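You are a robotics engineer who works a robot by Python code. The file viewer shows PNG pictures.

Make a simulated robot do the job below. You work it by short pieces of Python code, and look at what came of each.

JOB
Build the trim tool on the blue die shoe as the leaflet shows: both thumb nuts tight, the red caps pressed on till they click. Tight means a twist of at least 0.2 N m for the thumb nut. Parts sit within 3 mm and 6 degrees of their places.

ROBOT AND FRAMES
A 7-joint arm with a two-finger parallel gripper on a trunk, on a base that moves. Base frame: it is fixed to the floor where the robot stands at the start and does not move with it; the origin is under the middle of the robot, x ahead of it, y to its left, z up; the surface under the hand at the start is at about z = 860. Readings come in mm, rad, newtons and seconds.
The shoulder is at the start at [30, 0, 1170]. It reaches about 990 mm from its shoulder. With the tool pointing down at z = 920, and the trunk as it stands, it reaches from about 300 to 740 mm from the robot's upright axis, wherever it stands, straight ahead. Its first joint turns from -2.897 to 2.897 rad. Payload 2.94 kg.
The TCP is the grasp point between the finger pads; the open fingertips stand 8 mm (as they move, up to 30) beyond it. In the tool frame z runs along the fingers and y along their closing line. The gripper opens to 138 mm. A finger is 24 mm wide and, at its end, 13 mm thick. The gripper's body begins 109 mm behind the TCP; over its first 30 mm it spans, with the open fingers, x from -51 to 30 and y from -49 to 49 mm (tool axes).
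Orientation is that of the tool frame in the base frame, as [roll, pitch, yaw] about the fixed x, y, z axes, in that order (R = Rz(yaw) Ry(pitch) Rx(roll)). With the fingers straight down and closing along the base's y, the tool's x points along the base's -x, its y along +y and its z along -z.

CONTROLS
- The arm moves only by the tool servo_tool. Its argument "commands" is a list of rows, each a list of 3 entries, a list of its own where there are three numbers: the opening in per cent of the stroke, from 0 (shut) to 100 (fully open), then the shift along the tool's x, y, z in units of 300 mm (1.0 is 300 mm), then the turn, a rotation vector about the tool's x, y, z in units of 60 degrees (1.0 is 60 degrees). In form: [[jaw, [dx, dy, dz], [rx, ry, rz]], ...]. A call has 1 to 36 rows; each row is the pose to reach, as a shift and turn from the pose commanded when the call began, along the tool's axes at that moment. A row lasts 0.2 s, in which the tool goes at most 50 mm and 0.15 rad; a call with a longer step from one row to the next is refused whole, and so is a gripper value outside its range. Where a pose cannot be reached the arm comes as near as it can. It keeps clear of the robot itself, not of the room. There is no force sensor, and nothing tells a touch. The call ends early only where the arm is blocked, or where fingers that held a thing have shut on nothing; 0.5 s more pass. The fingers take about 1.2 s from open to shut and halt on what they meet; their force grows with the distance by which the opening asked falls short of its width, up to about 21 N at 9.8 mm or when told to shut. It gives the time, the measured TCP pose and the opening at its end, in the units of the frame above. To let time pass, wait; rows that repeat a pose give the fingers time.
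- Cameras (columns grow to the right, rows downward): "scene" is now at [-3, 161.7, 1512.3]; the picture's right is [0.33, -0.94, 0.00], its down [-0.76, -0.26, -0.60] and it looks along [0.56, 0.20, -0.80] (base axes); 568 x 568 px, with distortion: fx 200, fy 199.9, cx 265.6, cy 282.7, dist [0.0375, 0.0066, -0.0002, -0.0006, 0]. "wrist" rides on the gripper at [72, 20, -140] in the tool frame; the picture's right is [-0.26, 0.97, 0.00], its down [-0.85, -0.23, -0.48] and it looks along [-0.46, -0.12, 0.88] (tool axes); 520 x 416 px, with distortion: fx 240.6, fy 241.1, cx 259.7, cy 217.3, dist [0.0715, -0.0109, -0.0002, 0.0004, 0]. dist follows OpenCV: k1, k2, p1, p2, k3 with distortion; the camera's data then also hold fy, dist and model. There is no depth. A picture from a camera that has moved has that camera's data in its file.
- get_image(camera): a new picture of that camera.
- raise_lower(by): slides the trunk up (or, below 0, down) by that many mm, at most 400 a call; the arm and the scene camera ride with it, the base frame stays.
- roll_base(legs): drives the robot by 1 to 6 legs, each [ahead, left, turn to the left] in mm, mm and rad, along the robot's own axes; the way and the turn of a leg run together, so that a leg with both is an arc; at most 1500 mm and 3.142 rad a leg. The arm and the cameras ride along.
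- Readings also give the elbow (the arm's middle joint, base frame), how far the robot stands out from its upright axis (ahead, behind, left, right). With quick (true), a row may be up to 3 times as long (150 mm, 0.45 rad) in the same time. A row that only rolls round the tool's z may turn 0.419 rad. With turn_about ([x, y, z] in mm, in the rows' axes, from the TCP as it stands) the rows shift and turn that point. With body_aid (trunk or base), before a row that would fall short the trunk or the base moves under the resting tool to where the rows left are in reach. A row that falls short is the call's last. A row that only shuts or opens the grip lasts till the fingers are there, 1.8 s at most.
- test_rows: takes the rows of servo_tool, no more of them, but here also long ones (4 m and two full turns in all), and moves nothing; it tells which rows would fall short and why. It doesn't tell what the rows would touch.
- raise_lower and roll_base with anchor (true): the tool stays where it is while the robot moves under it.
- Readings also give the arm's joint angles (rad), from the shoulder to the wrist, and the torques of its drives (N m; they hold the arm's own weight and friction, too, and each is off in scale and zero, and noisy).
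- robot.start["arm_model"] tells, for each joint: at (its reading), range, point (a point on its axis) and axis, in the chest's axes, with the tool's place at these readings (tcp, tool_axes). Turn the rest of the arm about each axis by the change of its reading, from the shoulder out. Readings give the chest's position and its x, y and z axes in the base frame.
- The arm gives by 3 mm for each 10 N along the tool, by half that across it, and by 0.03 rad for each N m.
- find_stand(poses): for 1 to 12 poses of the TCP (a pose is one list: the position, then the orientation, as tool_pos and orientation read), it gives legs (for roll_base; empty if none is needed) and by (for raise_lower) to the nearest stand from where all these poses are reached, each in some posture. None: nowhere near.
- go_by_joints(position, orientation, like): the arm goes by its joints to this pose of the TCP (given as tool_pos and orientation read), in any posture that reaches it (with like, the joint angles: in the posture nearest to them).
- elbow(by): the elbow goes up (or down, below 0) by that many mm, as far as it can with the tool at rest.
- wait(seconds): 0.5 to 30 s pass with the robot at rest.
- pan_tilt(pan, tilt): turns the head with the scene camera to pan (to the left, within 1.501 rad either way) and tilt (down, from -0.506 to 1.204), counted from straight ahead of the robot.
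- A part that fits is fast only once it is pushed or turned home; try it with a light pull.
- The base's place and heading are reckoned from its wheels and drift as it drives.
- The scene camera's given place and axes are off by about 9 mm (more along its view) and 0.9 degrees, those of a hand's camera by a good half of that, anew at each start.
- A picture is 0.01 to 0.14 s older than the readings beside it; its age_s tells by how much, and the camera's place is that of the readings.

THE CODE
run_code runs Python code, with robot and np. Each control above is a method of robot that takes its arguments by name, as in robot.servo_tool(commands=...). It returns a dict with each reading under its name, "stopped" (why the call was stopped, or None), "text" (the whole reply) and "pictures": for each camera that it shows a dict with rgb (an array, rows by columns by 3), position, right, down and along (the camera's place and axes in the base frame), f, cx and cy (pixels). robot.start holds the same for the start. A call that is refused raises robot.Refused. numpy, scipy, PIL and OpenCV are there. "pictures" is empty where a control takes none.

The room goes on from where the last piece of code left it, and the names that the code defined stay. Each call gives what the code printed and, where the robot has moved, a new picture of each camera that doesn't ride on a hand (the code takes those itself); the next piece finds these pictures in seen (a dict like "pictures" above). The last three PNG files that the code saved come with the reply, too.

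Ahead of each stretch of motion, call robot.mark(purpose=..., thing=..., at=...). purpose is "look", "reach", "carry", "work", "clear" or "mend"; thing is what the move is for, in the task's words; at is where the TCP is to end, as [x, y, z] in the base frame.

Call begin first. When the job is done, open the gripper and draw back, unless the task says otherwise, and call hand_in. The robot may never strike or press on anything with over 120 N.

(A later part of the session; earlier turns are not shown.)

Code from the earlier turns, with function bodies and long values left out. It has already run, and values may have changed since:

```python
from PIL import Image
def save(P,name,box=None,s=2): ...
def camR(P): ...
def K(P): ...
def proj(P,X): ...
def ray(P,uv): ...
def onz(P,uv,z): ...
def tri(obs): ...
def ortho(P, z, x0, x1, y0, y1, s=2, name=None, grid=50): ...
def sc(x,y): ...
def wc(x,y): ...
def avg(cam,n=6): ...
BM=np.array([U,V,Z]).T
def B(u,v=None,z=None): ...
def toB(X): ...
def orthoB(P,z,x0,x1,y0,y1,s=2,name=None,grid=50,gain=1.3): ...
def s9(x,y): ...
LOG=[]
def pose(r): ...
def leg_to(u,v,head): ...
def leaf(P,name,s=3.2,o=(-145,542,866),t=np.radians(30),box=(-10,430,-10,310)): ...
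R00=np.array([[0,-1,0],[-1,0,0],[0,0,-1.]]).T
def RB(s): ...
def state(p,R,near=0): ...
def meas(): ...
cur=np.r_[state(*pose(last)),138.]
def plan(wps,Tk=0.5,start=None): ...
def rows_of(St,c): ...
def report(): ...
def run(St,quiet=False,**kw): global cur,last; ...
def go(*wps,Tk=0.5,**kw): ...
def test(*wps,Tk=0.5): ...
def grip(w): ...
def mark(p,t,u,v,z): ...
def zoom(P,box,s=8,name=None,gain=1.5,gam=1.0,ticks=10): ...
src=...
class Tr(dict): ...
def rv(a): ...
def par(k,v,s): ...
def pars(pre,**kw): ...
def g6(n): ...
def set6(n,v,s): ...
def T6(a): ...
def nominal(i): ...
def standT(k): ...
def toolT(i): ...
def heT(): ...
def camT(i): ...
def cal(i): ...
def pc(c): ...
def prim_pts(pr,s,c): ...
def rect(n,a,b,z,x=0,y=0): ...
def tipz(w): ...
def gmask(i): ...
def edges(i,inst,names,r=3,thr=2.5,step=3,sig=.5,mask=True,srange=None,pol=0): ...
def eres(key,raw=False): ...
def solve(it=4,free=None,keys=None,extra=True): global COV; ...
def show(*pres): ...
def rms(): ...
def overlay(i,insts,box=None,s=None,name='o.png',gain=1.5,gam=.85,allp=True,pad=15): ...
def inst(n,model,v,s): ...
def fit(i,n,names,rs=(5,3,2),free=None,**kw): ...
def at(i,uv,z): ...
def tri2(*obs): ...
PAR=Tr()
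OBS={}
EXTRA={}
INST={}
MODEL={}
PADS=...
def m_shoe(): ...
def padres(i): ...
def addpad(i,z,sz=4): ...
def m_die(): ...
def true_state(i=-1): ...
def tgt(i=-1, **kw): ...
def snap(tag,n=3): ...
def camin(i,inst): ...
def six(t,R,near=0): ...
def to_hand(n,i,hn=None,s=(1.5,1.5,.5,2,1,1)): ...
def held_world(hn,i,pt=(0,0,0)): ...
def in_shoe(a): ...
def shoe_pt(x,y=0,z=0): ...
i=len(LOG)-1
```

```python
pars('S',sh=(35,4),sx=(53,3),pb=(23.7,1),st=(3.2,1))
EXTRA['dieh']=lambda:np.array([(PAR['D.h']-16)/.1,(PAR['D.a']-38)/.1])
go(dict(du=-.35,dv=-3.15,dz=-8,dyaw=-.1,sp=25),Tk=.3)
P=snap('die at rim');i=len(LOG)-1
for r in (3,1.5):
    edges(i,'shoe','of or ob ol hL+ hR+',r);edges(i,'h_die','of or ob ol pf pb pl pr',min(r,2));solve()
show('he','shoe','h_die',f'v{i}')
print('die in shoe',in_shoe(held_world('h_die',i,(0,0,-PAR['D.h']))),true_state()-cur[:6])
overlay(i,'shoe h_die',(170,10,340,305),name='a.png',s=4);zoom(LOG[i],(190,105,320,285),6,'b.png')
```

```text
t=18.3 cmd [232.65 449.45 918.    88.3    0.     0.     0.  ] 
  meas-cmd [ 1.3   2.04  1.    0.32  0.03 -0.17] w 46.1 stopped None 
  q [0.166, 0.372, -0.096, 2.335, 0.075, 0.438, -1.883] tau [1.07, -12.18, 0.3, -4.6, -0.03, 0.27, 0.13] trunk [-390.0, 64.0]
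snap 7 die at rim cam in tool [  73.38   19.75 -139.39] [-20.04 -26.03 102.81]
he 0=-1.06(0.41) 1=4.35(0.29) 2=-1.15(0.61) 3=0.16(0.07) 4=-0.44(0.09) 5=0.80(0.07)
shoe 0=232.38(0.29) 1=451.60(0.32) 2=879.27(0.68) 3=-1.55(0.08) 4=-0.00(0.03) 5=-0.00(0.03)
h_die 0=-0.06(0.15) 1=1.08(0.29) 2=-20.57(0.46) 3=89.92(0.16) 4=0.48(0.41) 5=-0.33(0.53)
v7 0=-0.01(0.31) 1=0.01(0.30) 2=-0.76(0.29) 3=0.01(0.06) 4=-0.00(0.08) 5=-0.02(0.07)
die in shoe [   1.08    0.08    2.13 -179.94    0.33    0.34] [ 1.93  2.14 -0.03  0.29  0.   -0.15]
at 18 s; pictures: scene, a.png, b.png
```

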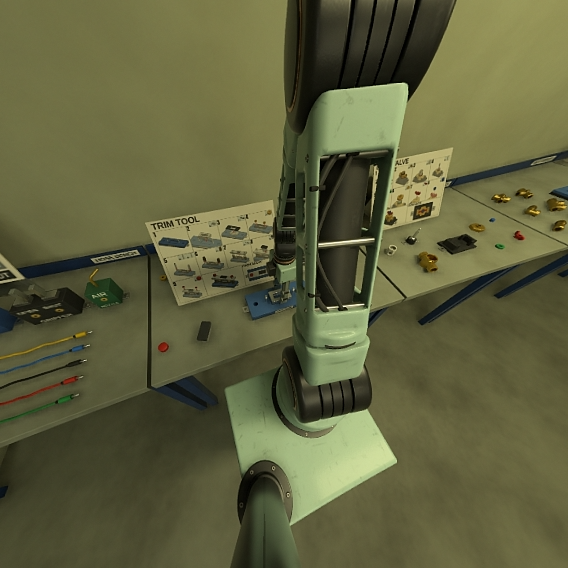

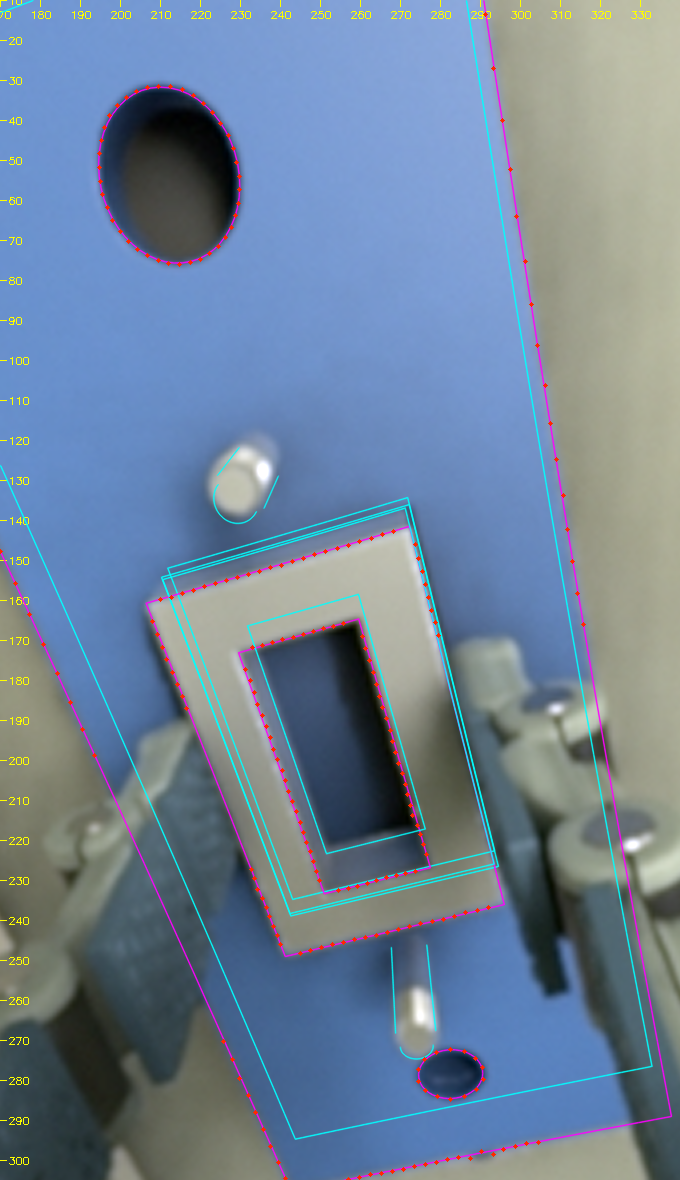

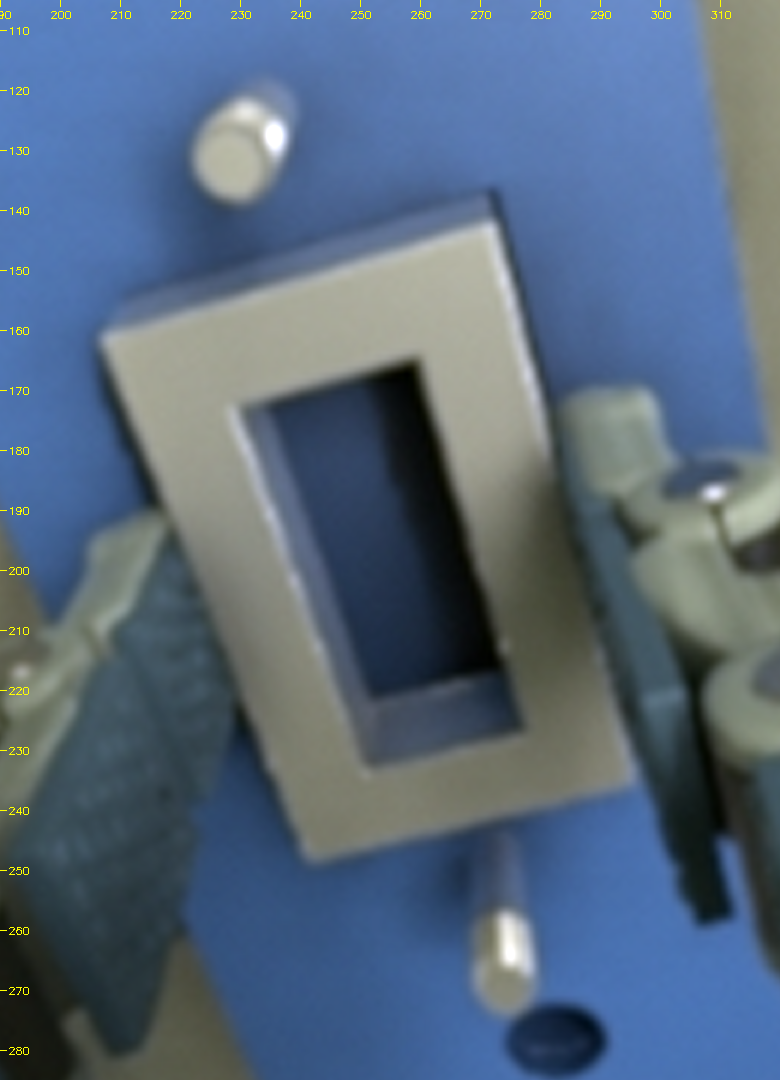

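```python
go(dict(du=-1.1,dv=-.05,dz=-.8,t=.25),dict(dz=-7.1,sp=15),Tk=.2)
P=snap('die in');i=len(LOG)-1
inst('h_die2','die',g6('h_die'),(1,1,2,1,2,2))
for r in (3,1.5):
    edges(i,'shoe','of or ob ol hR+',r);edges(i,'h_die2','of or ob ol pf pb pl pr',min(r,2));solve()
show('he','shoe','h_die','h_die2',f'v{i}')
print('die in shoe',in_shoe(held_world('h_die2',i,(0,0,-PAR['D.h']))),true_state()-cur[:6])
zoom(LOG[i],(190,105,320,295),6,'b.png')
```

```text
t=19.5 cmd [231.55 449.4  910.1   88.3    0.     0.     0.  ] 
  meas-cmd [1.33 1.34 2.6  0.26 0.04 0.23] w 46.1 stopped None 
  q [0.178, 0.387, -0.087, 2.337, 0.086, 0.422, -1.892] tau [-0.13, -9.68, -0.12, -3.24, -0.4, 0.33, 0.09] trunk [-390.0, 64.0]
snap 8 die in cam in tool [  72.34   19.75 -140.  ] [-19.87 -25.93 102.95]
he 0=-1.02(0.39) 1=4.35(0.28) 2=-1.20(0.59) 3=0.15(0.07) 4=-0.43(0.09) 5=0.80(0.07)
shoe 0=232.28(0.27) 1=451.54(0.28) 2=879.35(0.65) 3=-1.55(0.08) 4=-0.00(0.03) 5=-0.00(0.03)
h_die 0=-0.10(0.15) 1=1.01(0.28) 2=-20.51(0.45) 3=89.91(0.16) 4=0.43(0.40) 5=-0.35(0.53)
h_die2 0=-0.07(0.18) 1=1.13(0.35) 2=-20.78(0.81) 3=89.87(0.24) 4=0.47(0.62) 5=-0.63(0.91)
v8 0=0.48(0.28) 1=-0.00(0.27) 2=-0.19(0.28) 3=-0.00(0.07) 4=0.00(0.08) 5=-0.02(0.07)
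die in shoe [ -0.04  -0.51  -3.63 179.88   0.63   0.64] [2.04 1.48 2.38 0.16 0.01 0.17]
at 20 s; pictures: scene, b.png
```

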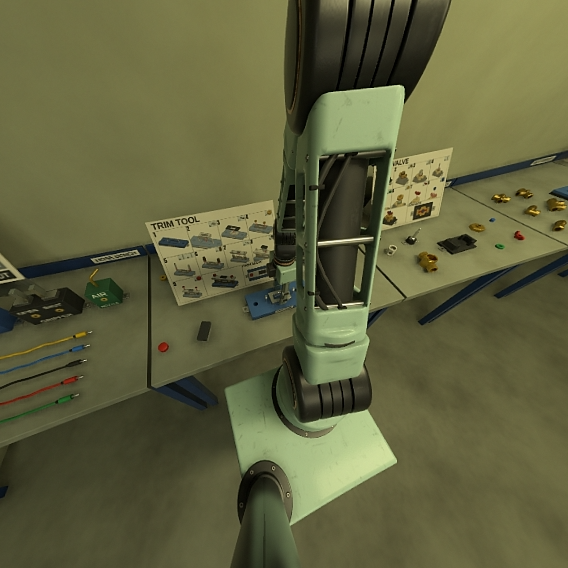

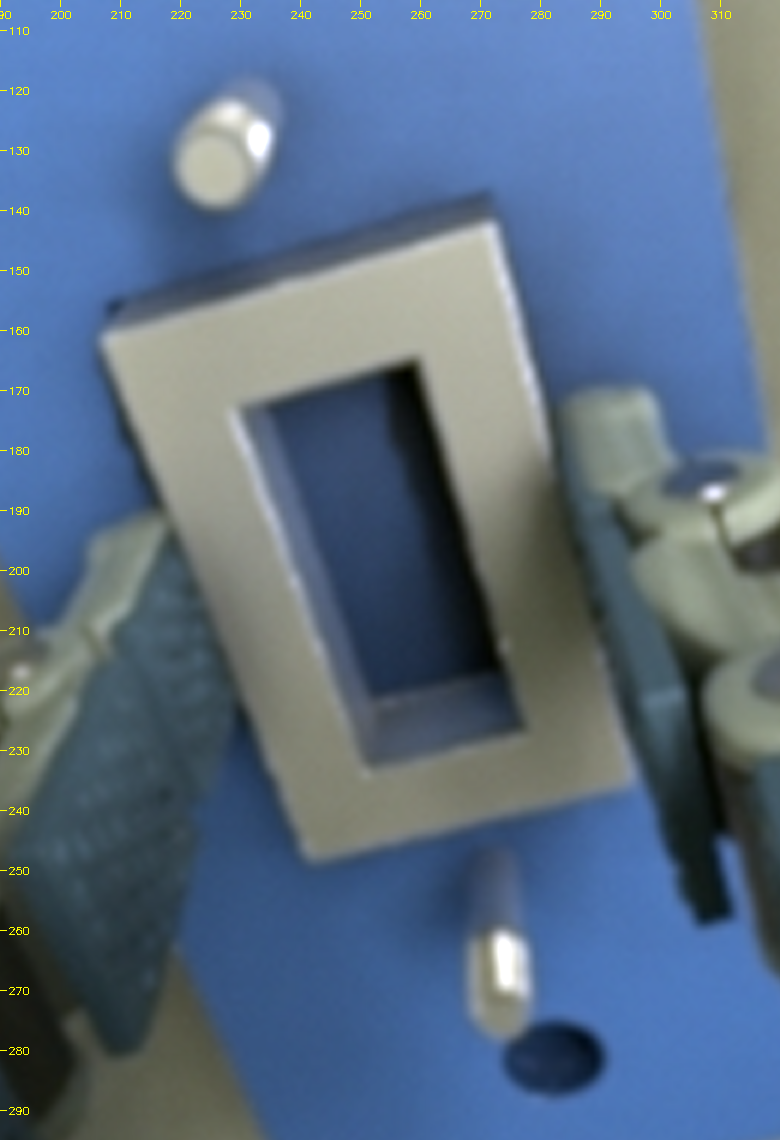

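```python
mark('clear','the grey die block',231.5,449.4,960)
go(dict(dz=2.2,jaw=62,t=.3),dict(t=.3),Tk=.1)
P=snap('die released');i=len(LOG)-1
inst('die2','die',held_world('h_die2',8),(2,2,3,2,2,2))
for r in (3,1.5):
    edges(i,'shoe','of or ob ol hR+',r);edges(i,'die2','of or ob ol pf pb pl pr',min(r,2));solve()
print('die in shoe',in_shoe(g6('die2')),true_state()-cur[:6]);show('die2')
zoom(LOG[i],(180,105,330,295),6,'b.png')
# the dark plate, from the earlier pictures
Image.fromarray(np.vstack([zoom(LOG[2],(100,270,260,385),6,gam=.7),zoom(LOG[0],(240,240,400,345),6,gam=.7)])).save('a.png')
orthoB(cal(2),868,250,650,500,850,3,'c.png')
```

```text
t=20.7 cmd [231.55 449.4  912.3   88.3    0.     0.    62.  ] 
  meas-cmd [ 1.13 -2.05 -1.    0.15  0.04  0.23] w 62.2 stopped None 
  q [0.18, 0.387, -0.086, 2.342, 0.086, 0.415, -1.894] tau [-0.27, -12.37, -0.26, -4.94, -0.24, 0.04, 0.1] trunk [-390.0, 64.0]
snap 9 die released cam in tool [  72.96   18.44 -140.3 ] [-19.82 -25.97 102.83]
die in shoe [  0.35  -0.88  13.06 179.83   0.35   0.15] [ 1.93 -0.61 -1.17  0.13  0.06  0.17]
die2 0=232.59(0.37) 1=450.47(0.30) 2=892.44(0.81) 3=178.29(0.23) 4=0.36(0.85) 5=0.14(0.55)
at 21 s; pictures: scene, b.png, a.png, c.png
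```

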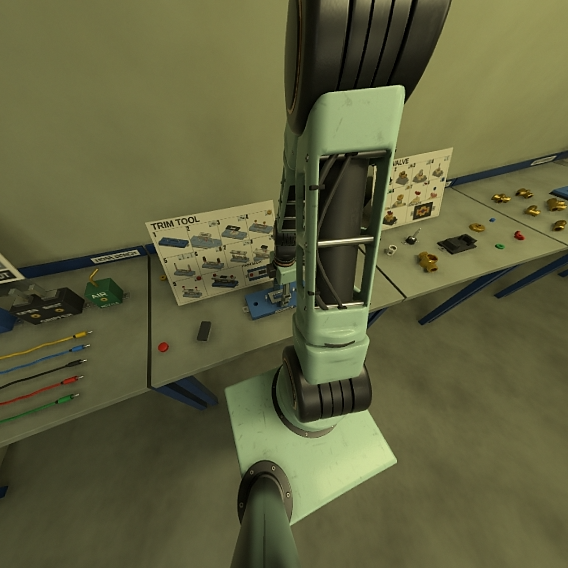

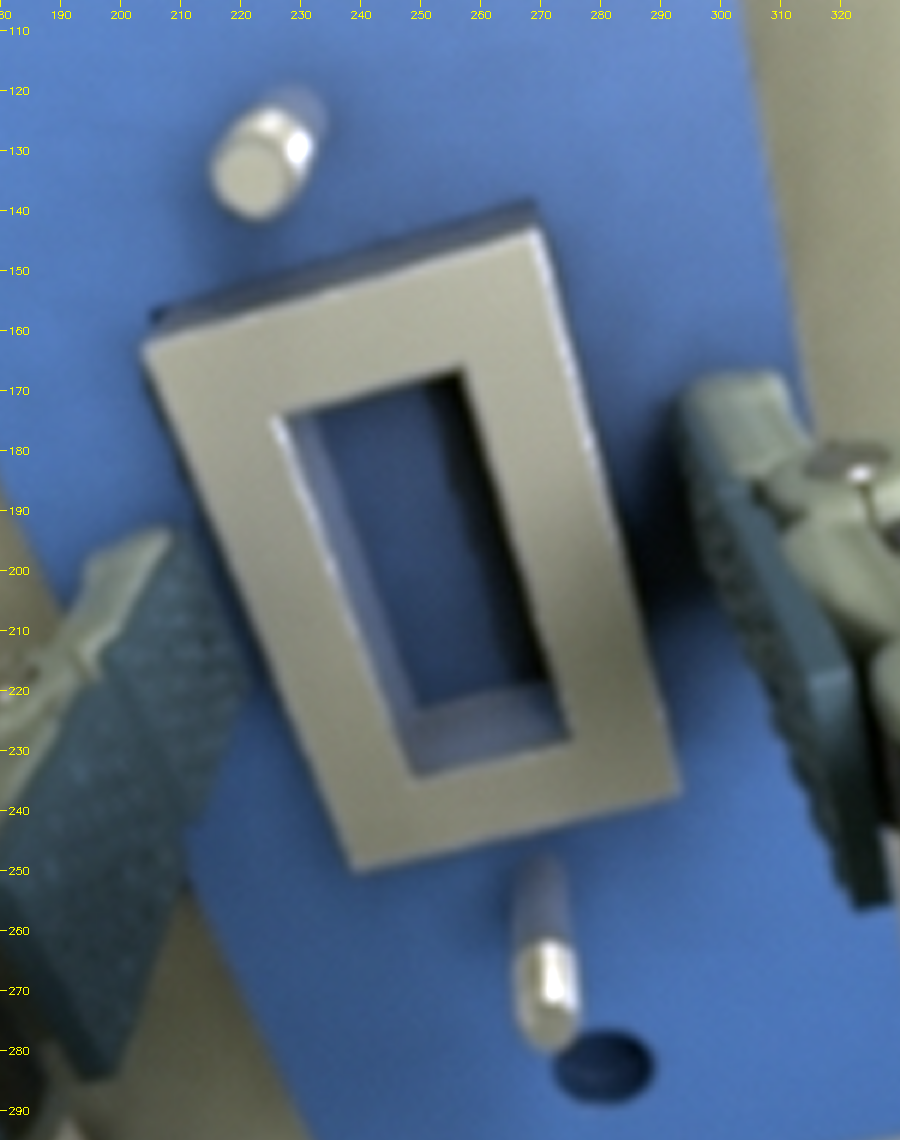

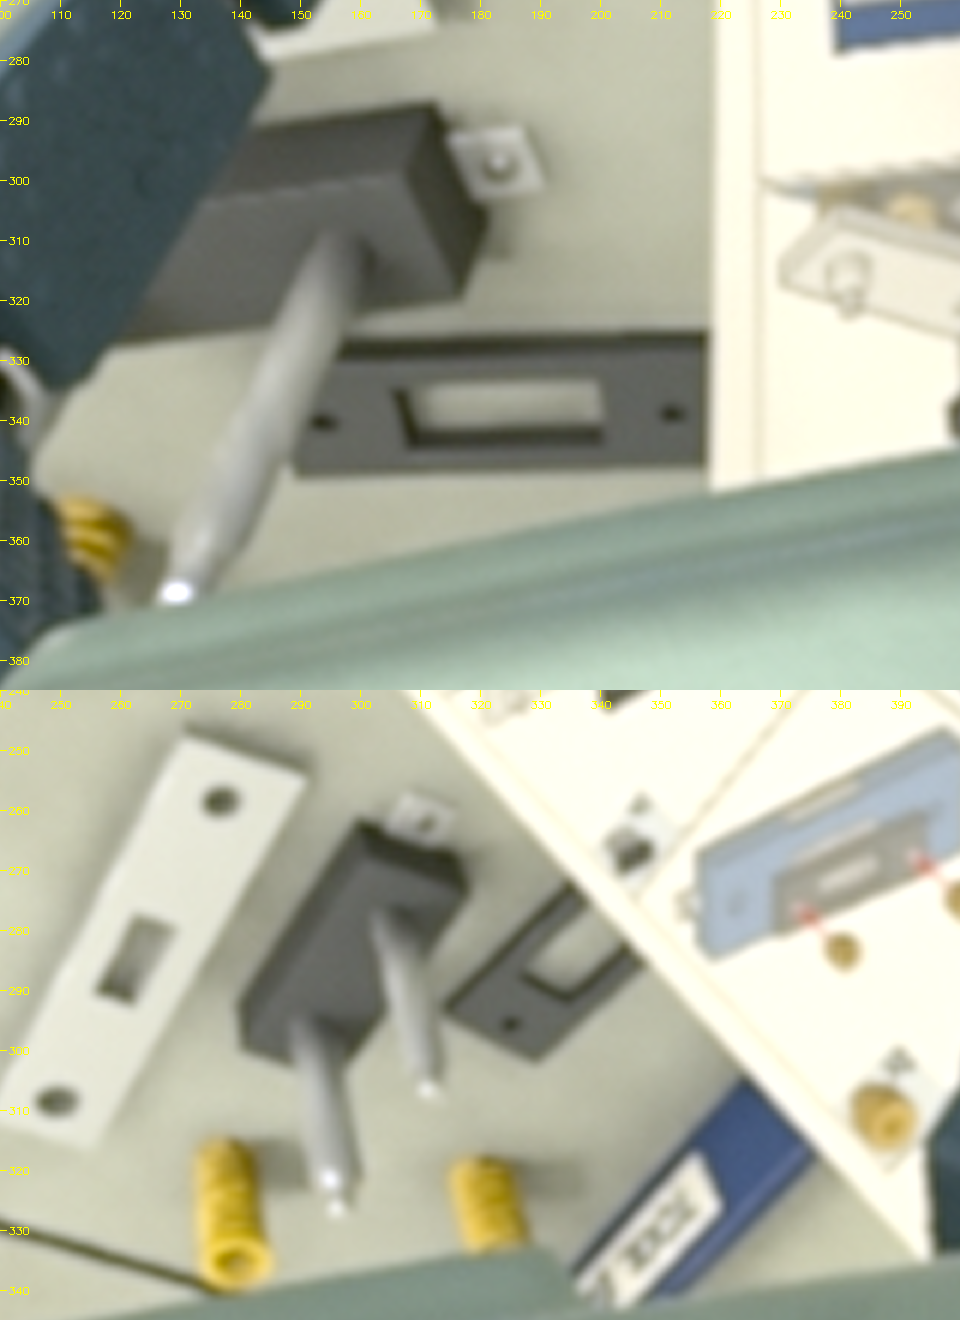

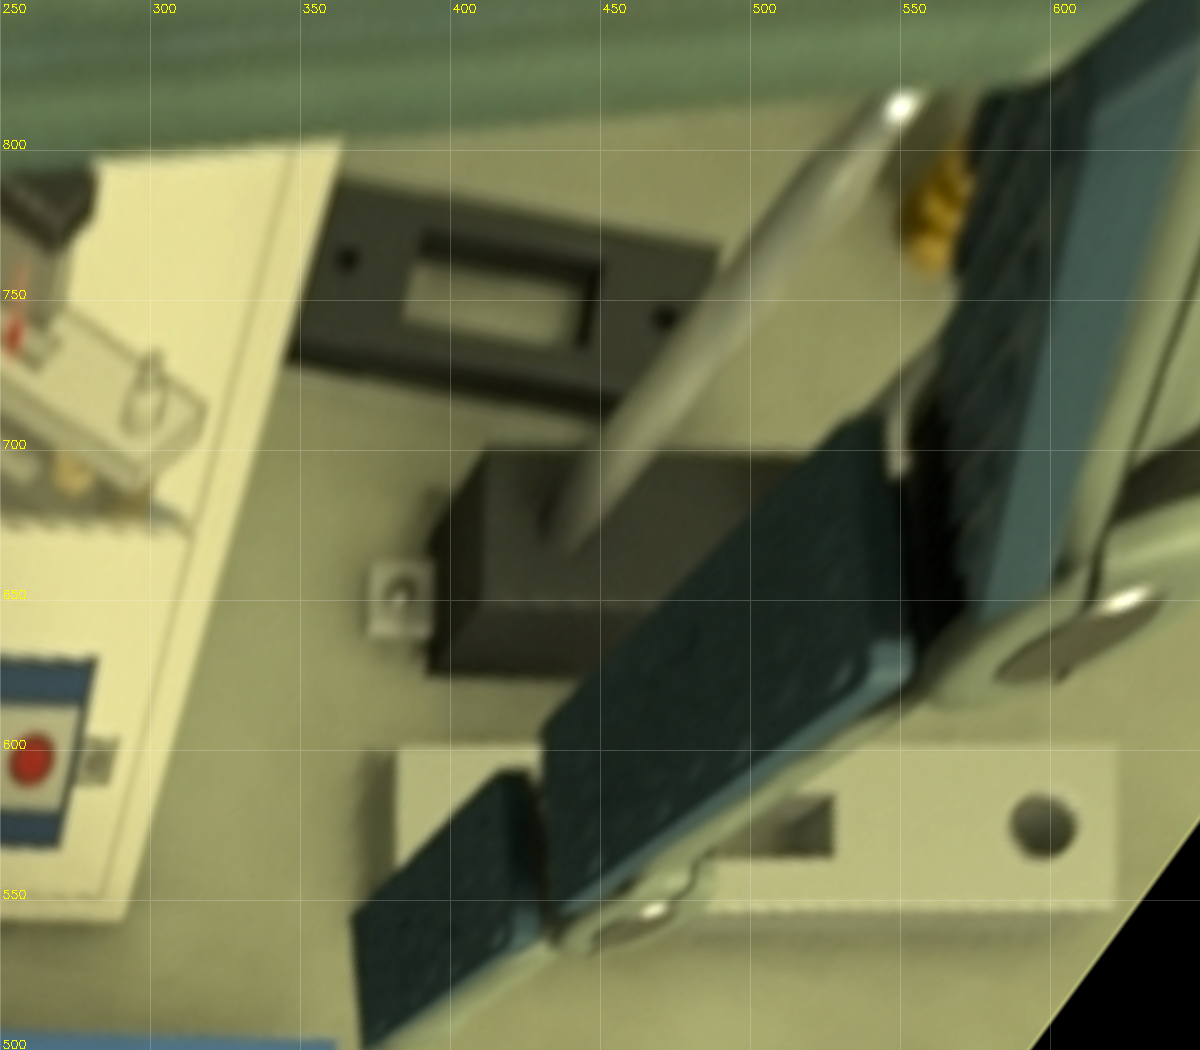

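```python
EXTRA['dieh']=lambda:np.array([(PAR['D.a']-38)/.1])
for i in (6,7): edges(i,'h_die','qr',2.5)
edges(9,'die2','qr',2.5)
for i in (2,6,7,8): edges(i,'shoe','tL tR' if i in(2,6) else 'tR',2)
solve();show('D','S','T','shoe','die','die2','he')
print('thin top',tri2((0,(311,307.5)),(2,(128.5,370))),'base',tri2((0,(304,277.5)),(2,(156.5,311))))
print('thick top',tri2((0,(296,327)),(1,(18.5,312))))
print('strip hole',tri2((0,(325,295.7)),(2,(153.8,340.3))),'corner',tri2((0,(329.2,302.3)),(2,(149,349.6))))
print('spring top',tri2((0,(279,335)),(3,(226.5,330.5))))
print('leaf TL',at(1,wc(727,433),860), at(2,wc(551,589),860), at(6,(127,147),860))
def m_strip():
    p=lambda k:PAR['P.'+k]
    d=rect('o',p('a'),p('b'),0);d.update(rect('p',p('pa'),p('pb'),0));d.update(rect('u',p('a'),p('b'),-p('h')));d.update(rect('q',p('pa'),p('pb'),-p('h')))
    d['hL']=('C',-p('hx'),0,0,p('r'));d['hR']=('C',p('hx'),0,0,p('r'));return d
MODEL['strip']=m_strip
pars('P',a=(68,4),b=(27,3),pa=(30,3),pb=(15,3),h=(8,3),hx=(54,2),r=(4.5,1))
inst('strip','strip',[417,753,868,-10.5,0,0],[10,10,10,5,.03,.03])
EXTRA['strip_on']=lambda:(PAR['strip.2']-PAR['P.h']-PAR['T.z'])/.2
for r in (2,1.5):
    edges(2,'strip','ob uf pf pl qb qr',r);solve(free=('strip.','P.'))
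show('strip','P');overlay(2,'strip',name='a.png')
W=(dict(z=965,sp=150),dict(u=405,v=545,z=1065,yaw=82,jaw=76),dict(u=417,v=751,z=1055,yaw=79.5),dict(z=975,sp=120))
test(*W)
```

```text
D a=37.94(0.08) b=22.98(0.06) pa=25.66(0.07) pb=10.77(0.05) h=17.72(0.25)
S a=122.27(0.18) b=50.12(0.10) pa=39.13(0.46) pb=23.70(1.00) pd=6.78(0.67) h=18.67(0.38) hx=94.34(0.16) rL=7.88(0.11) rR=10.69(0.05) sx=54.12(0.24) sh=33.44(0.73) sr=4.00(1.00) st=3.08(0.20)
T z=859.98(0.67)
shoe 0=232.31(0.26) 1=451.38(0.26) 2=878.93(0.63) 3=-1.56(0.08) 4=-0.00(0.03) 5=-0.00(0.03)
die 0=552.61(0.34) 1=437.30(0.41) 2=877.42(0.69) 3=97.75(0.20) 4=-0.00(0.03) 5=-0.00(0.03)
die2 0=232.83(0.36) 1=450.39(0.29) 2=892.43(0.76) 3=178.24(0.22) 4=0.30(0.83) 5=-0.11(0.45)
he 0=-0.97(0.38) 1=4.52(0.28) 2=-0.85(0.57) 3=0.20(0.07) 4=-0.42(0.08) 5=0.80(0.07)
thin top (array([424.33, 654.61, 974.76]), [array([-0.,  0.]), array([ 0., -0.])]) base (array([422.15, 652.64, 886.64]), [array([-0.1,  0.2]), array([ 0.3, -0.2])])
thick top (array([509.03, 662.14, 961.43]), [array([0.1, 0.1]), array([-0. , -0.2])])
strip hole (array([473.19, 745.87, 866.43]), [array([-0.,  0.]), array([ 0., -0.])]) corner (array([490.85, 768.32, 867.01]), [array([-0.1,  0.2]), array([ 0.3, -0.2])])
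spring top (array([611.84, 667.64, 912.83]), [array([0., 0.]), array([ 0., -0.])])
leaf TL [-127.51  560.55  860.  ] [292.59 548.71 860.  ] [291.46 547.54 860.  ]
strip 0=417.05(9.85) 1=753.26(3.81) 2=868.25(2.32) 3=-10.59(3.52) 4=0.00(0.03) 5=0.00(0.03)
P a=68.00(4.00) b=27.36(1.82) pa=30.00(3.00) pb=15.00(3.00) h=8.27(2.32) hx=54.00(2.00) r=4.50(1.00)
18 rows: every row is in reach
at 21 s; pictures: scene, a.png
```

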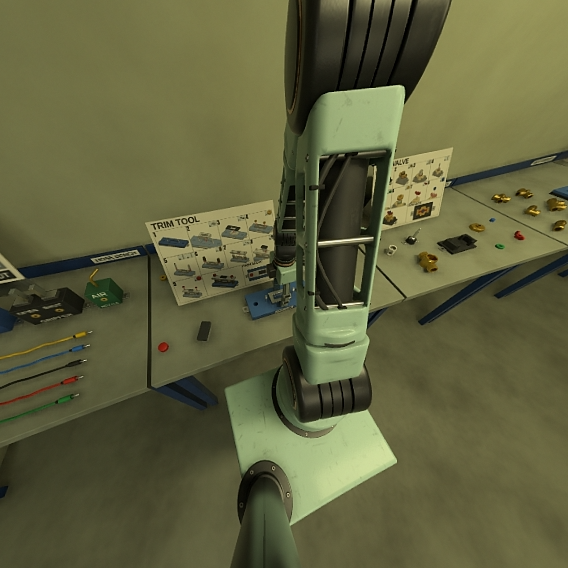

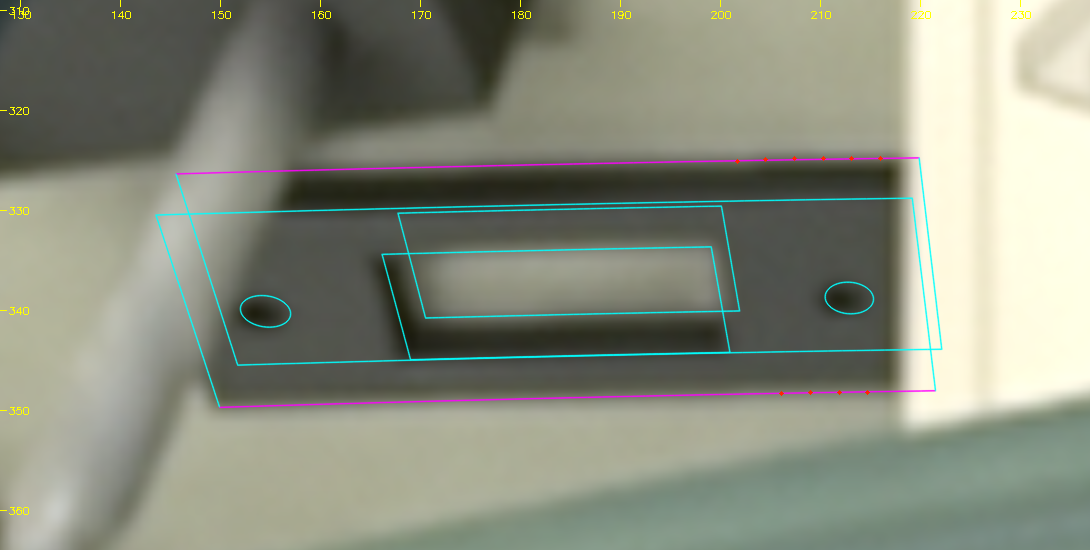

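```python
mark('reach','the dark stripper plate',418,753,891)
go(dict(z=960,sp=150),dict(u=405,v=540,z=1045,yaw=82,jaw=76),dict(u=417,v=752,z=1040,yaw=79.4),dict(z=940,sp=110))
P=snap('over strip');i=len(LOG)-1;overlay(i,'strip',(0,0,520,416),s=2.5,name='a.png')
```

```text
t=25.1 cmd [417.  752.  940.   79.4   0.    0.   76. ] 
  meas-cmd [-0.48 -1.3   1.2   0.22 -0.09  0.02] w 76.1 stopped None 
  q [0.347, 1.152, -0.141, 0.726, 0.134, 1.271, -1.847] tau [0.02, -25.38, -0.59, -8.65, -0.3, -0.1, 0.14] trunk [-390.0, 64.0]
snap 10 over strip cam in tool [  73.01   18.52 -139.87] [-20.   -26.03 102.82]
at 25 s; pictures: scene, a.png
```

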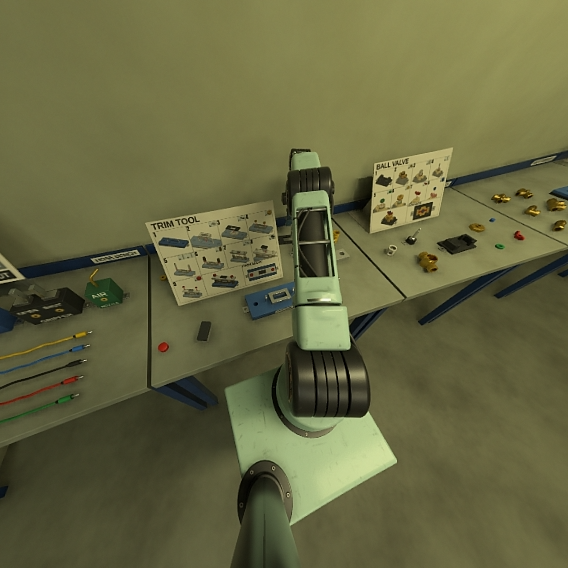

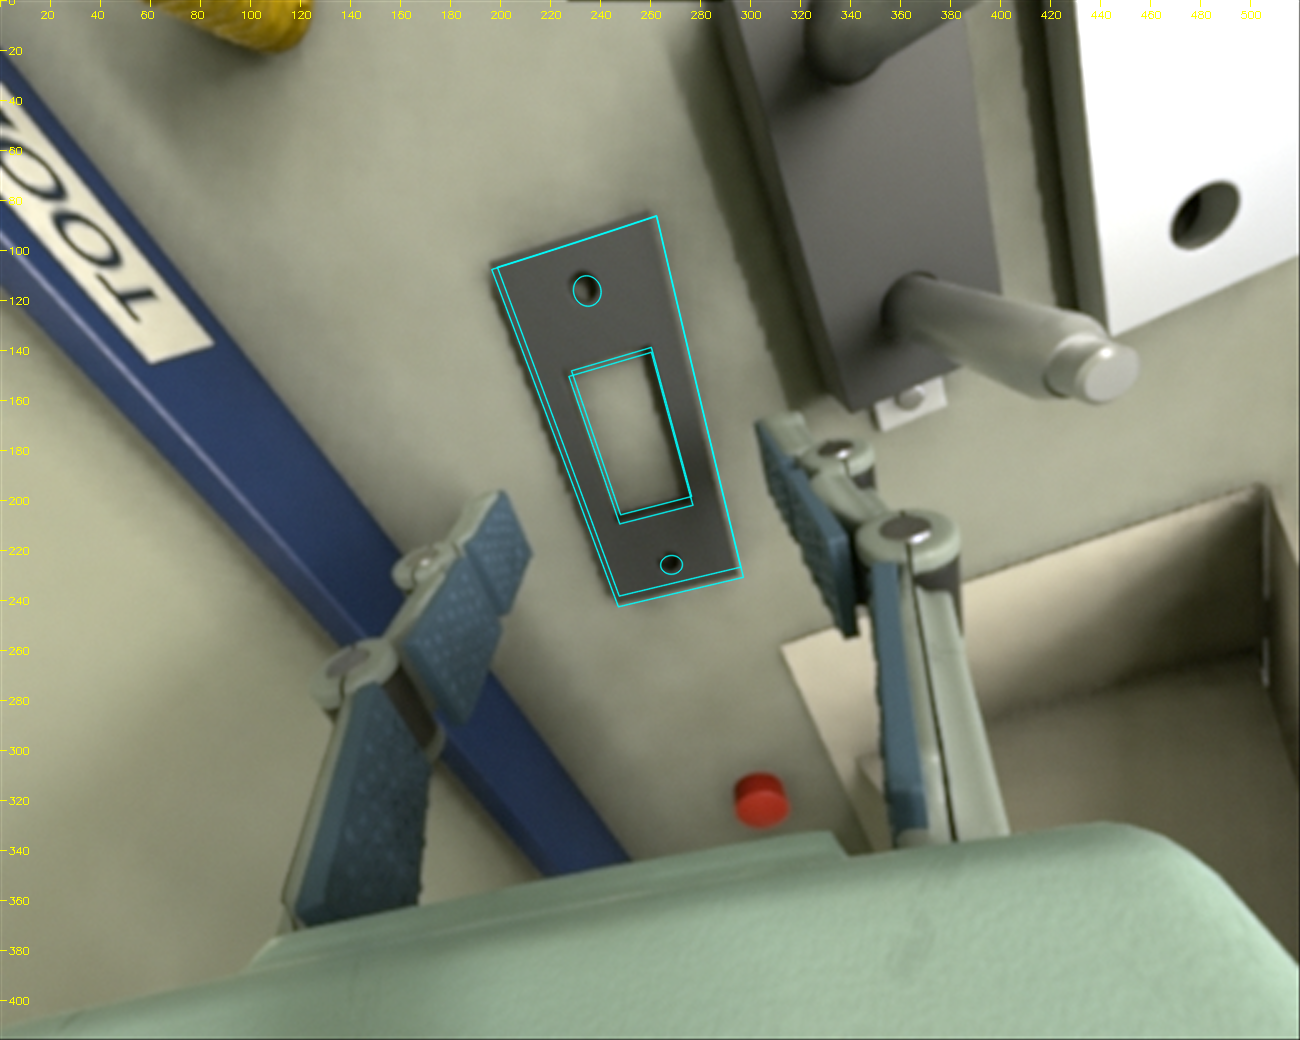

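```python
for r in (3,1.5):
    edges(10,'strip','of or ob ol pr pf ql qb',r);edges(2,'strip','ob uf pf qb',1.5,mask=False,srange=[(.1,.8)]);edges(0,'strip','or',1.5,mask=False);solve()
show('strip','P','T','v10');print(true_state()-cur[:6])
print('cap2 top',tri2((10,(304.7,323)),(3,wc(1213,846))))
go(tgt(u=PAR['strip.0'],v=PAR['strip.1'],z=915,yaw=PAR['strip.3']+90,sp=80),tgt(z=PAR['T.z']+2.2+30,sp=60),Tk=.4)
P=snap('at strip');i=len(LOG)-1
for r in (3,1.5):
    edges(i,'strip','of or ob ol pr pf ql qb',r);solve()
show('strip','P','T');print(true_state())
overlay(i,'strip',name='a.png',pad=40)
```

```text
strip 0=417.40(0.56) 1=753.83(0.51) 2=868.45(0.80) 3=-10.49(0.20) 4=0.00(0.03) 5=-0.00(0.03)
P a=66.74(0.40) b=26.66(0.16) pa=29.26(0.17) pb=16.06(0.13) h=8.97(0.43) hx=54.00(2.00) r=4.50(1.00)
T z=859.50(0.67)
v10 0=0.19(0.47) 1=-0.23(0.45) 2=0.05(0.49) 3=0.00(0.08) 4=-0.01(0.08) 5=-0.00(0.08)
[ 0.31 -0.89  1.21  0.19 -0.11  0.05]
cap2 top (array([207.63, 784.19, 867.85]), [array([0.2, 0.5]), array([-0.5, -0.3])])
t=26.6 cmd [417.09 754.72 890.5   79.32   0.     0.    76.  ] 
  meas-cmd [ 1.42  0.97 -0.6   0.3  -0.2   0.04] w 76.1 stopped None 
  q [0.353, 1.236, -0.131, 0.707, 0.133, 1.206, -1.847] tau [0.47, -26.28, -0.35, -7.87, -0.23, -0.14, 0.07] trunk [-390.0, 64.0]
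snap 11 at strip cam in tool [  73.29   22.18 -140.32] [-19.91 -26.1  102.79]
strip 0=417.21(0.46) 1=754.29(0.40) 2=868.46(0.77) 3=-10.51(0.15) 4=0.00(0.03) 5=-0.00(0.03)
P a=66.92(0.36) b=26.73(0.13) pa=29.38(0.13) pb=16.05(0.09) h=8.92(0.39) hx=54.00(2.00) r=4.50(1.00)
T z=859.56(0.66)
[419.08 754.09 889.71  79.59  -0.17   0.04]
at 27 s; pictures: scene, a.png
```

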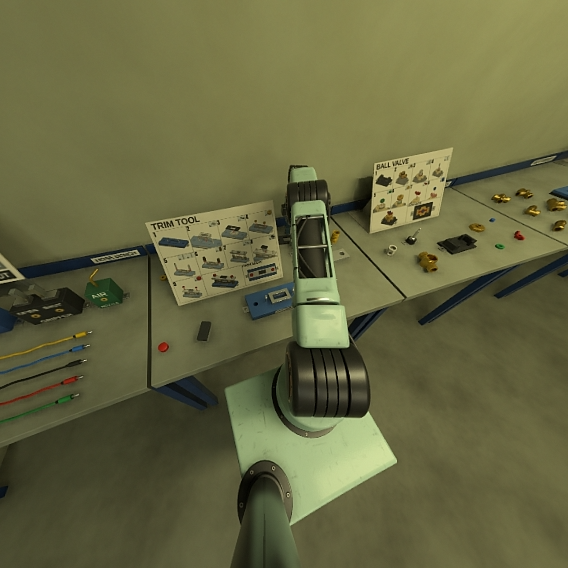

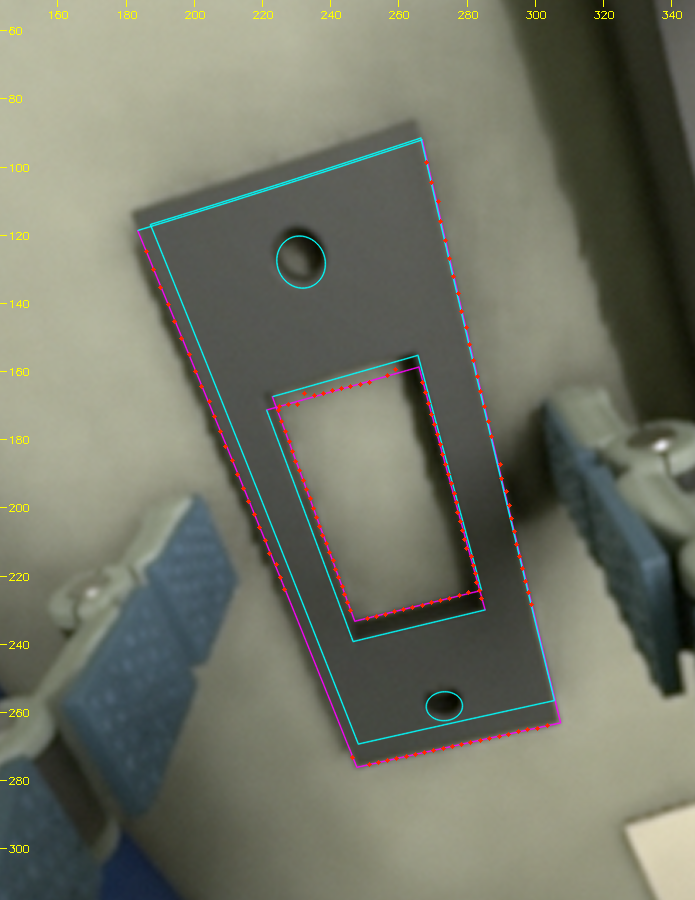

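```python
for k in [(10,'strip'),(11,'strip'),(0,'strip')]: OBS.pop(k,None)
for r in (6,3,1.5):
    for i in (10,11): edges(i,'strip','or ol pr ql',r);edges(i,'strip','of qb pl',min(r,2))
    solve()
show('strip','P','T');print(true_state())
go(dict(dz=2.4,jaw=66,t=.2),Tk=.2,quiet=True);grip(0)
P=snap('strip gripped');i=len(LOG)-1
overlay(11,'strip',name='a.png',pad=40);overlay(i,'strip',name='b.png',pad=40)
```

```text
strip 0=417.03(0.47) 1=754.70(0.52) 2=867.86(0.74) 3=-10.56(0.17) 4=0.00(0.03) 5=-0.00(0.03)
P a=67.24(0.31) b=27.05(0.38) pa=29.33(0.11) pb=15.74(0.37) h=8.42(0.32) hx=54.00(2.00) r=4.50(1.00)
T z=859.48(0.66)
[418.98 754.17 889.68  79.59  -0.17   0.04]
t=28.4 cmd [417.09 754.72 892.9   79.32   0.     0.     0.  ] 
  meas-cmd [ 1.18 -1.42 -0.3  -0.21 -0.    0.18] w 54.1 stopped None 
  q [0.353, 1.23, -0.133, 0.709, 0.133, 1.21, -1.838] tau [0.83, -25.49, 0.01, -8.61, -0.15, 0.03, 0.05] trunk [-390.0, 64.0]
snap 12 strip gripped cam in tool [  72.17   19.19 -140.81] [-19.78 -25.9  102.76]
at 28 s; pictures: scene, a.png, b.png
```

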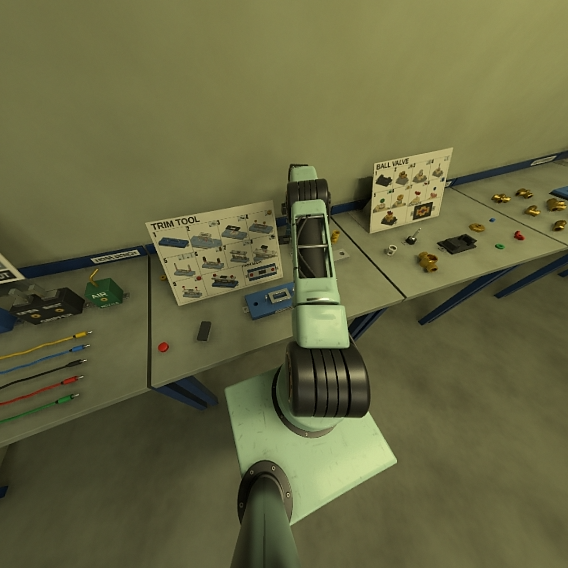

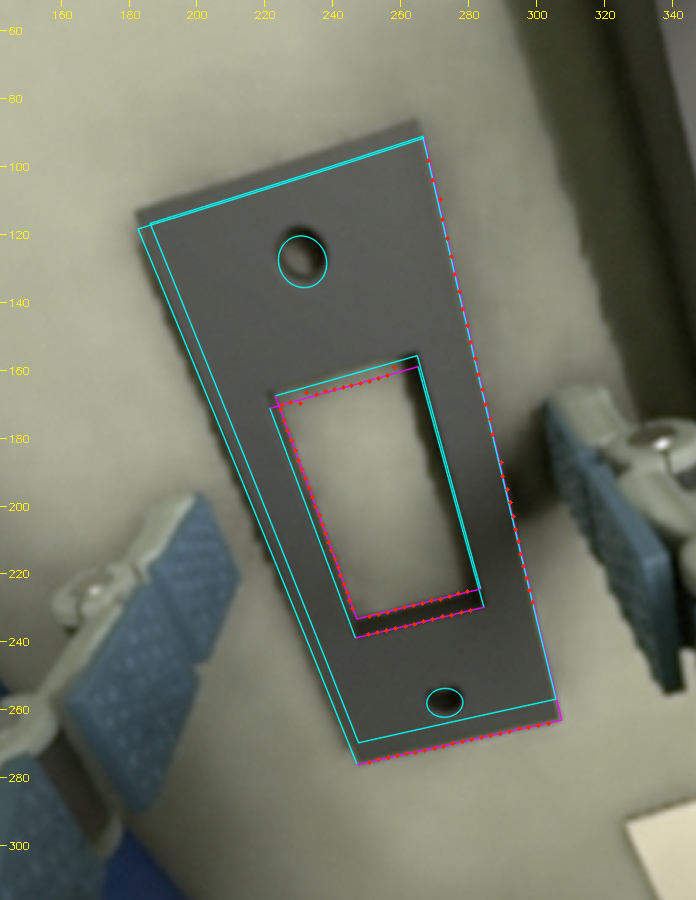

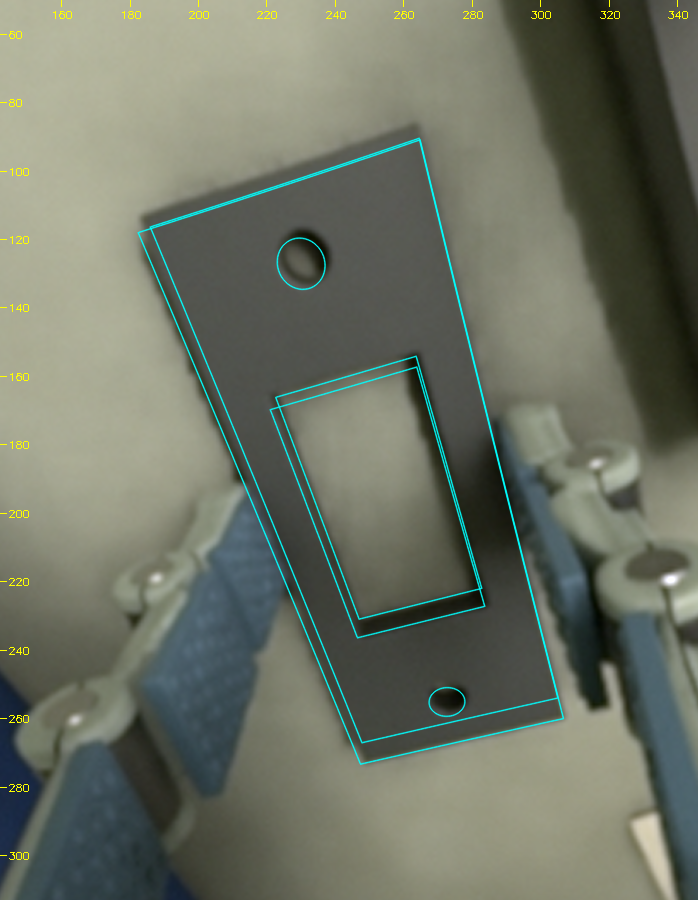

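```python
s=src[src.index('def solve'):src.index('def show')].replace('extra=True)','extra=True,rb=.8)').replace('max(.8,','max(rb,');exec(s)
def fit(i,n,names,rs=(5,3,2),free=None,**kw):
    for r in rs:
        edges(i,n,names,r,**kw);solve(3,free=free or (n+'.',),keys=[k for k in OBS if k[1]==n],rb=r*.6)
for k in [(10,'strip'),(11,'strip')]: OBS.pop(k,None)
for r in (6,3,1.5):
    for i in (10,11): edges(i,'strip','or ol ql',r);edges(i,'strip','of qb pl',min(r,2))
    solve(rb=r*.6)
EXTRA['stripw']=lambda:(PAR['P.b']-27)/.1
show('strip','P');to_hand('strip',12)
mark('carry','the dark stripper plate onto the studs',232.3,451.4,925)
go(dict(z=1045,sp=170),dict(u=405,v=530,z=1050,yaw=83),dict(u=232.5,v=450,z=990,yaw=88.3),dict(z=952,sp=70))
P=snap('strip over studs');i=len(LOG)-1;overlay(i,'shoe h_strip',(130,20,370,310),name='a.png');zoom(P,(160,60,330,290),5.5,'b.png',gam=.7)
```

```text
strip 0=418.66(0.47) 1=754.33(0.53) 2=868.07(0.73) 3=-10.53(0.16) 4=0.00(0.03) 5=-0.00(0.03)
P a=68.74(0.24) b=27.02(0.37) pa=30.86(0.16) pb=15.72(0.37) h=8.41(0.32) hx=54.00(2.00) r=4.50(1.00)
t=32.9 cmd [232.5 450.  952.   88.3   0.    0.    0. ] 
  meas-cmd [-0.27 -0.05  0.2  -0.31 -0.21 -0.11] w 54.1 stopped None 
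  q [0.157, 0.276, -0.103, 2.327, 0.049, 0.543, -1.848] tau [0.53, -12.55, 0.44, -6.37, -0.28, -0.08, 0.09] trunk [-390.0, 64.0]
snap 13 strip over studs cam in tool [  74.27   18.95 -140.08] [-19.9  -25.99 102.69]
at 33 s; pictures: scene, a.png, b.png
```

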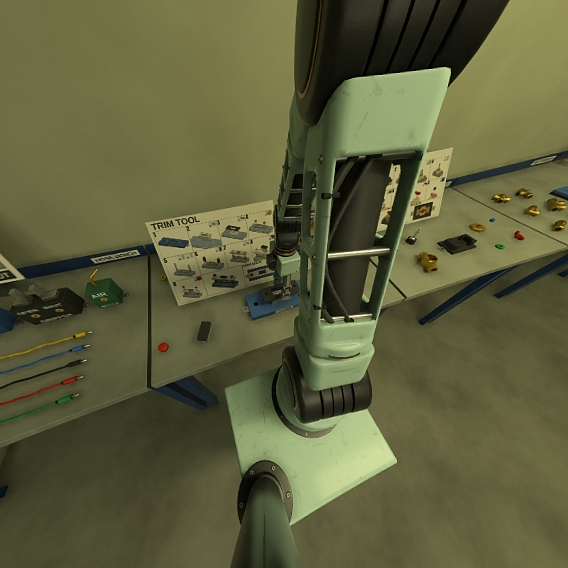

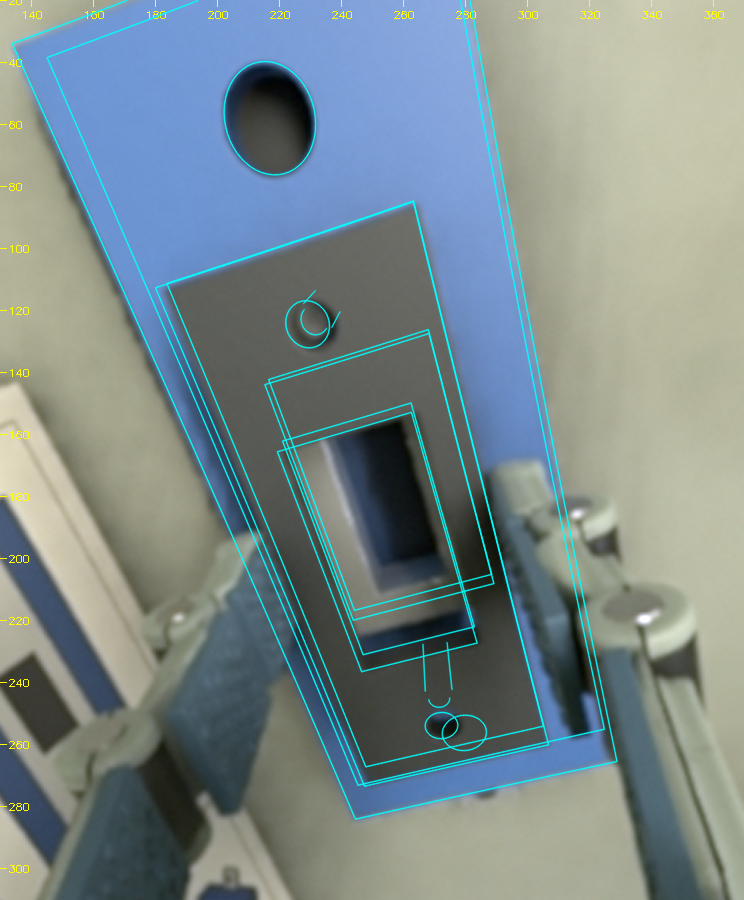

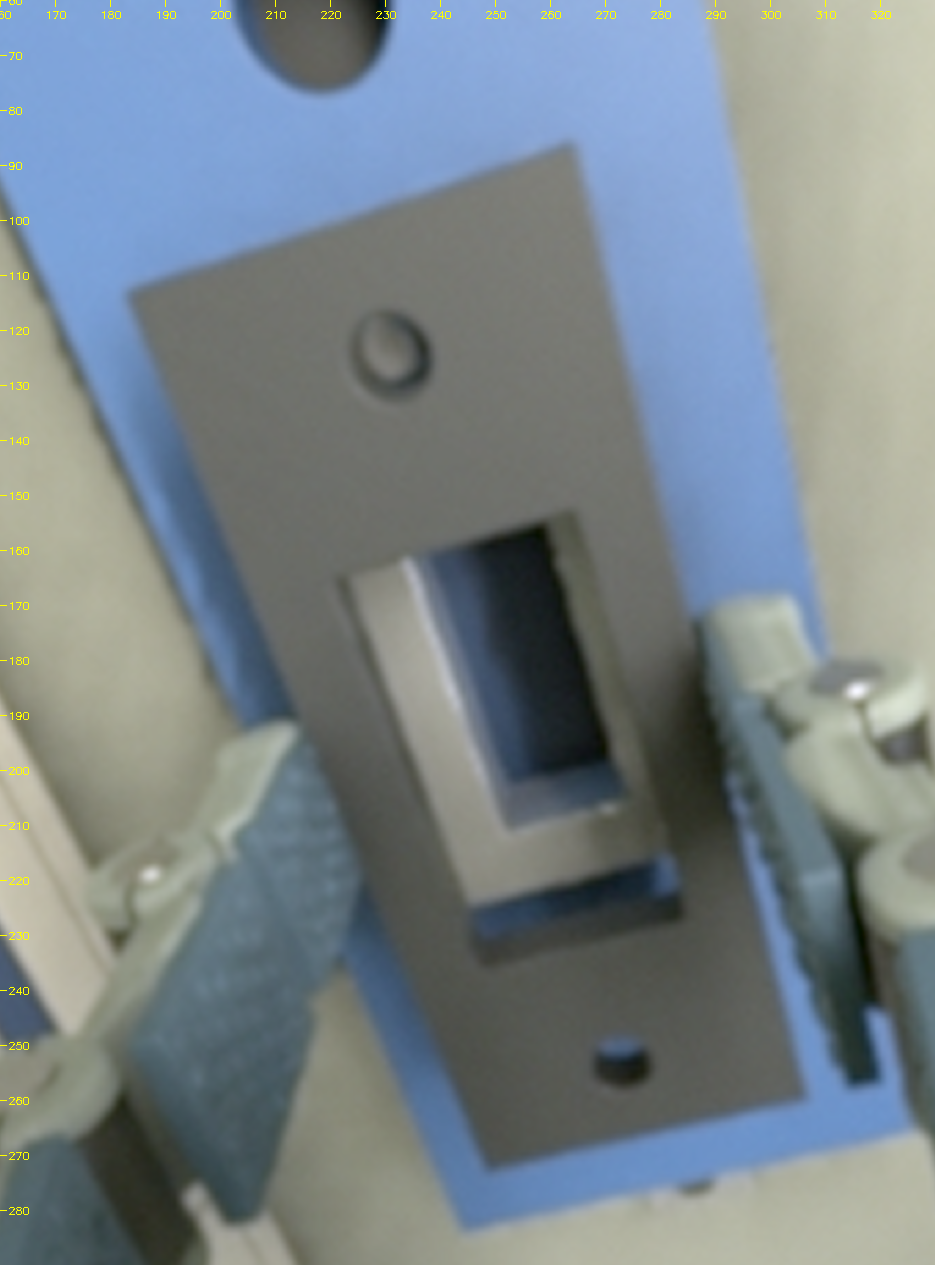

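```python
for r in (4,1.5):
    edges(13,'shoe','of or ob ol hR+',r);edges(13,'h_strip','of or ob ol pr',r);solve(rb=r*.6)
edges(13,'h_strip','hR+ hL+ pl',1.3,thr=1.5);solve()
show('he','shoe','P','h_strip','v13')
for x in(-54,0,54):print('strip in shoe',in_shoe(held_world('h_strip',13,(x,0,-PAR['P.h']))))
print(true_state()-cur[:6])
overlay(13,'h_strip',name='a.png')
```

```text
he 0=-0.86(0.33) 1=4.50(0.27) 2=-1.20(0.46) 3=0.19(0.07) 4=-0.44(0.07) 5=0.80(0.07)
shoe 0=232.26(0.24) 1=451.46(0.23) 2=879.29(0.52) 3=-1.57(0.08) 4=-0.00(0.03) 5=-0.00(0.03)
P a=68.77(0.18) b=26.95(0.08) pa=30.85(0.11) pb=15.80(0.19) h=8.44(0.24) hx=54.02(0.23) r=4.75(0.12)
h_strip 0=-0.12(0.18) 1=0.47(0.28) 2=-25.15(0.42) 3=-89.73(0.15) 4=-0.11(0.31) 5=-0.12(0.61)
v13 0=0.23(0.25) 1=-0.33(0.24) 2=0.04(0.29) 3=0.00(0.07) 4=-0.01(0.08) 5=-0.01(0.07)
strip in shoe [-52.97  -1.4   39.17  -0.15  -0.09  -0.24]
strip in shoe [ 1.03 -1.53 39.39 -0.15 -0.09 -0.24]
strip in shoe [55.03 -1.67 39.62 -0.15 -0.09 -0.24]
[ 1.12  0.11  0.28 -0.29 -0.21 -0.13]
at 33 s; pictures: a.png
```

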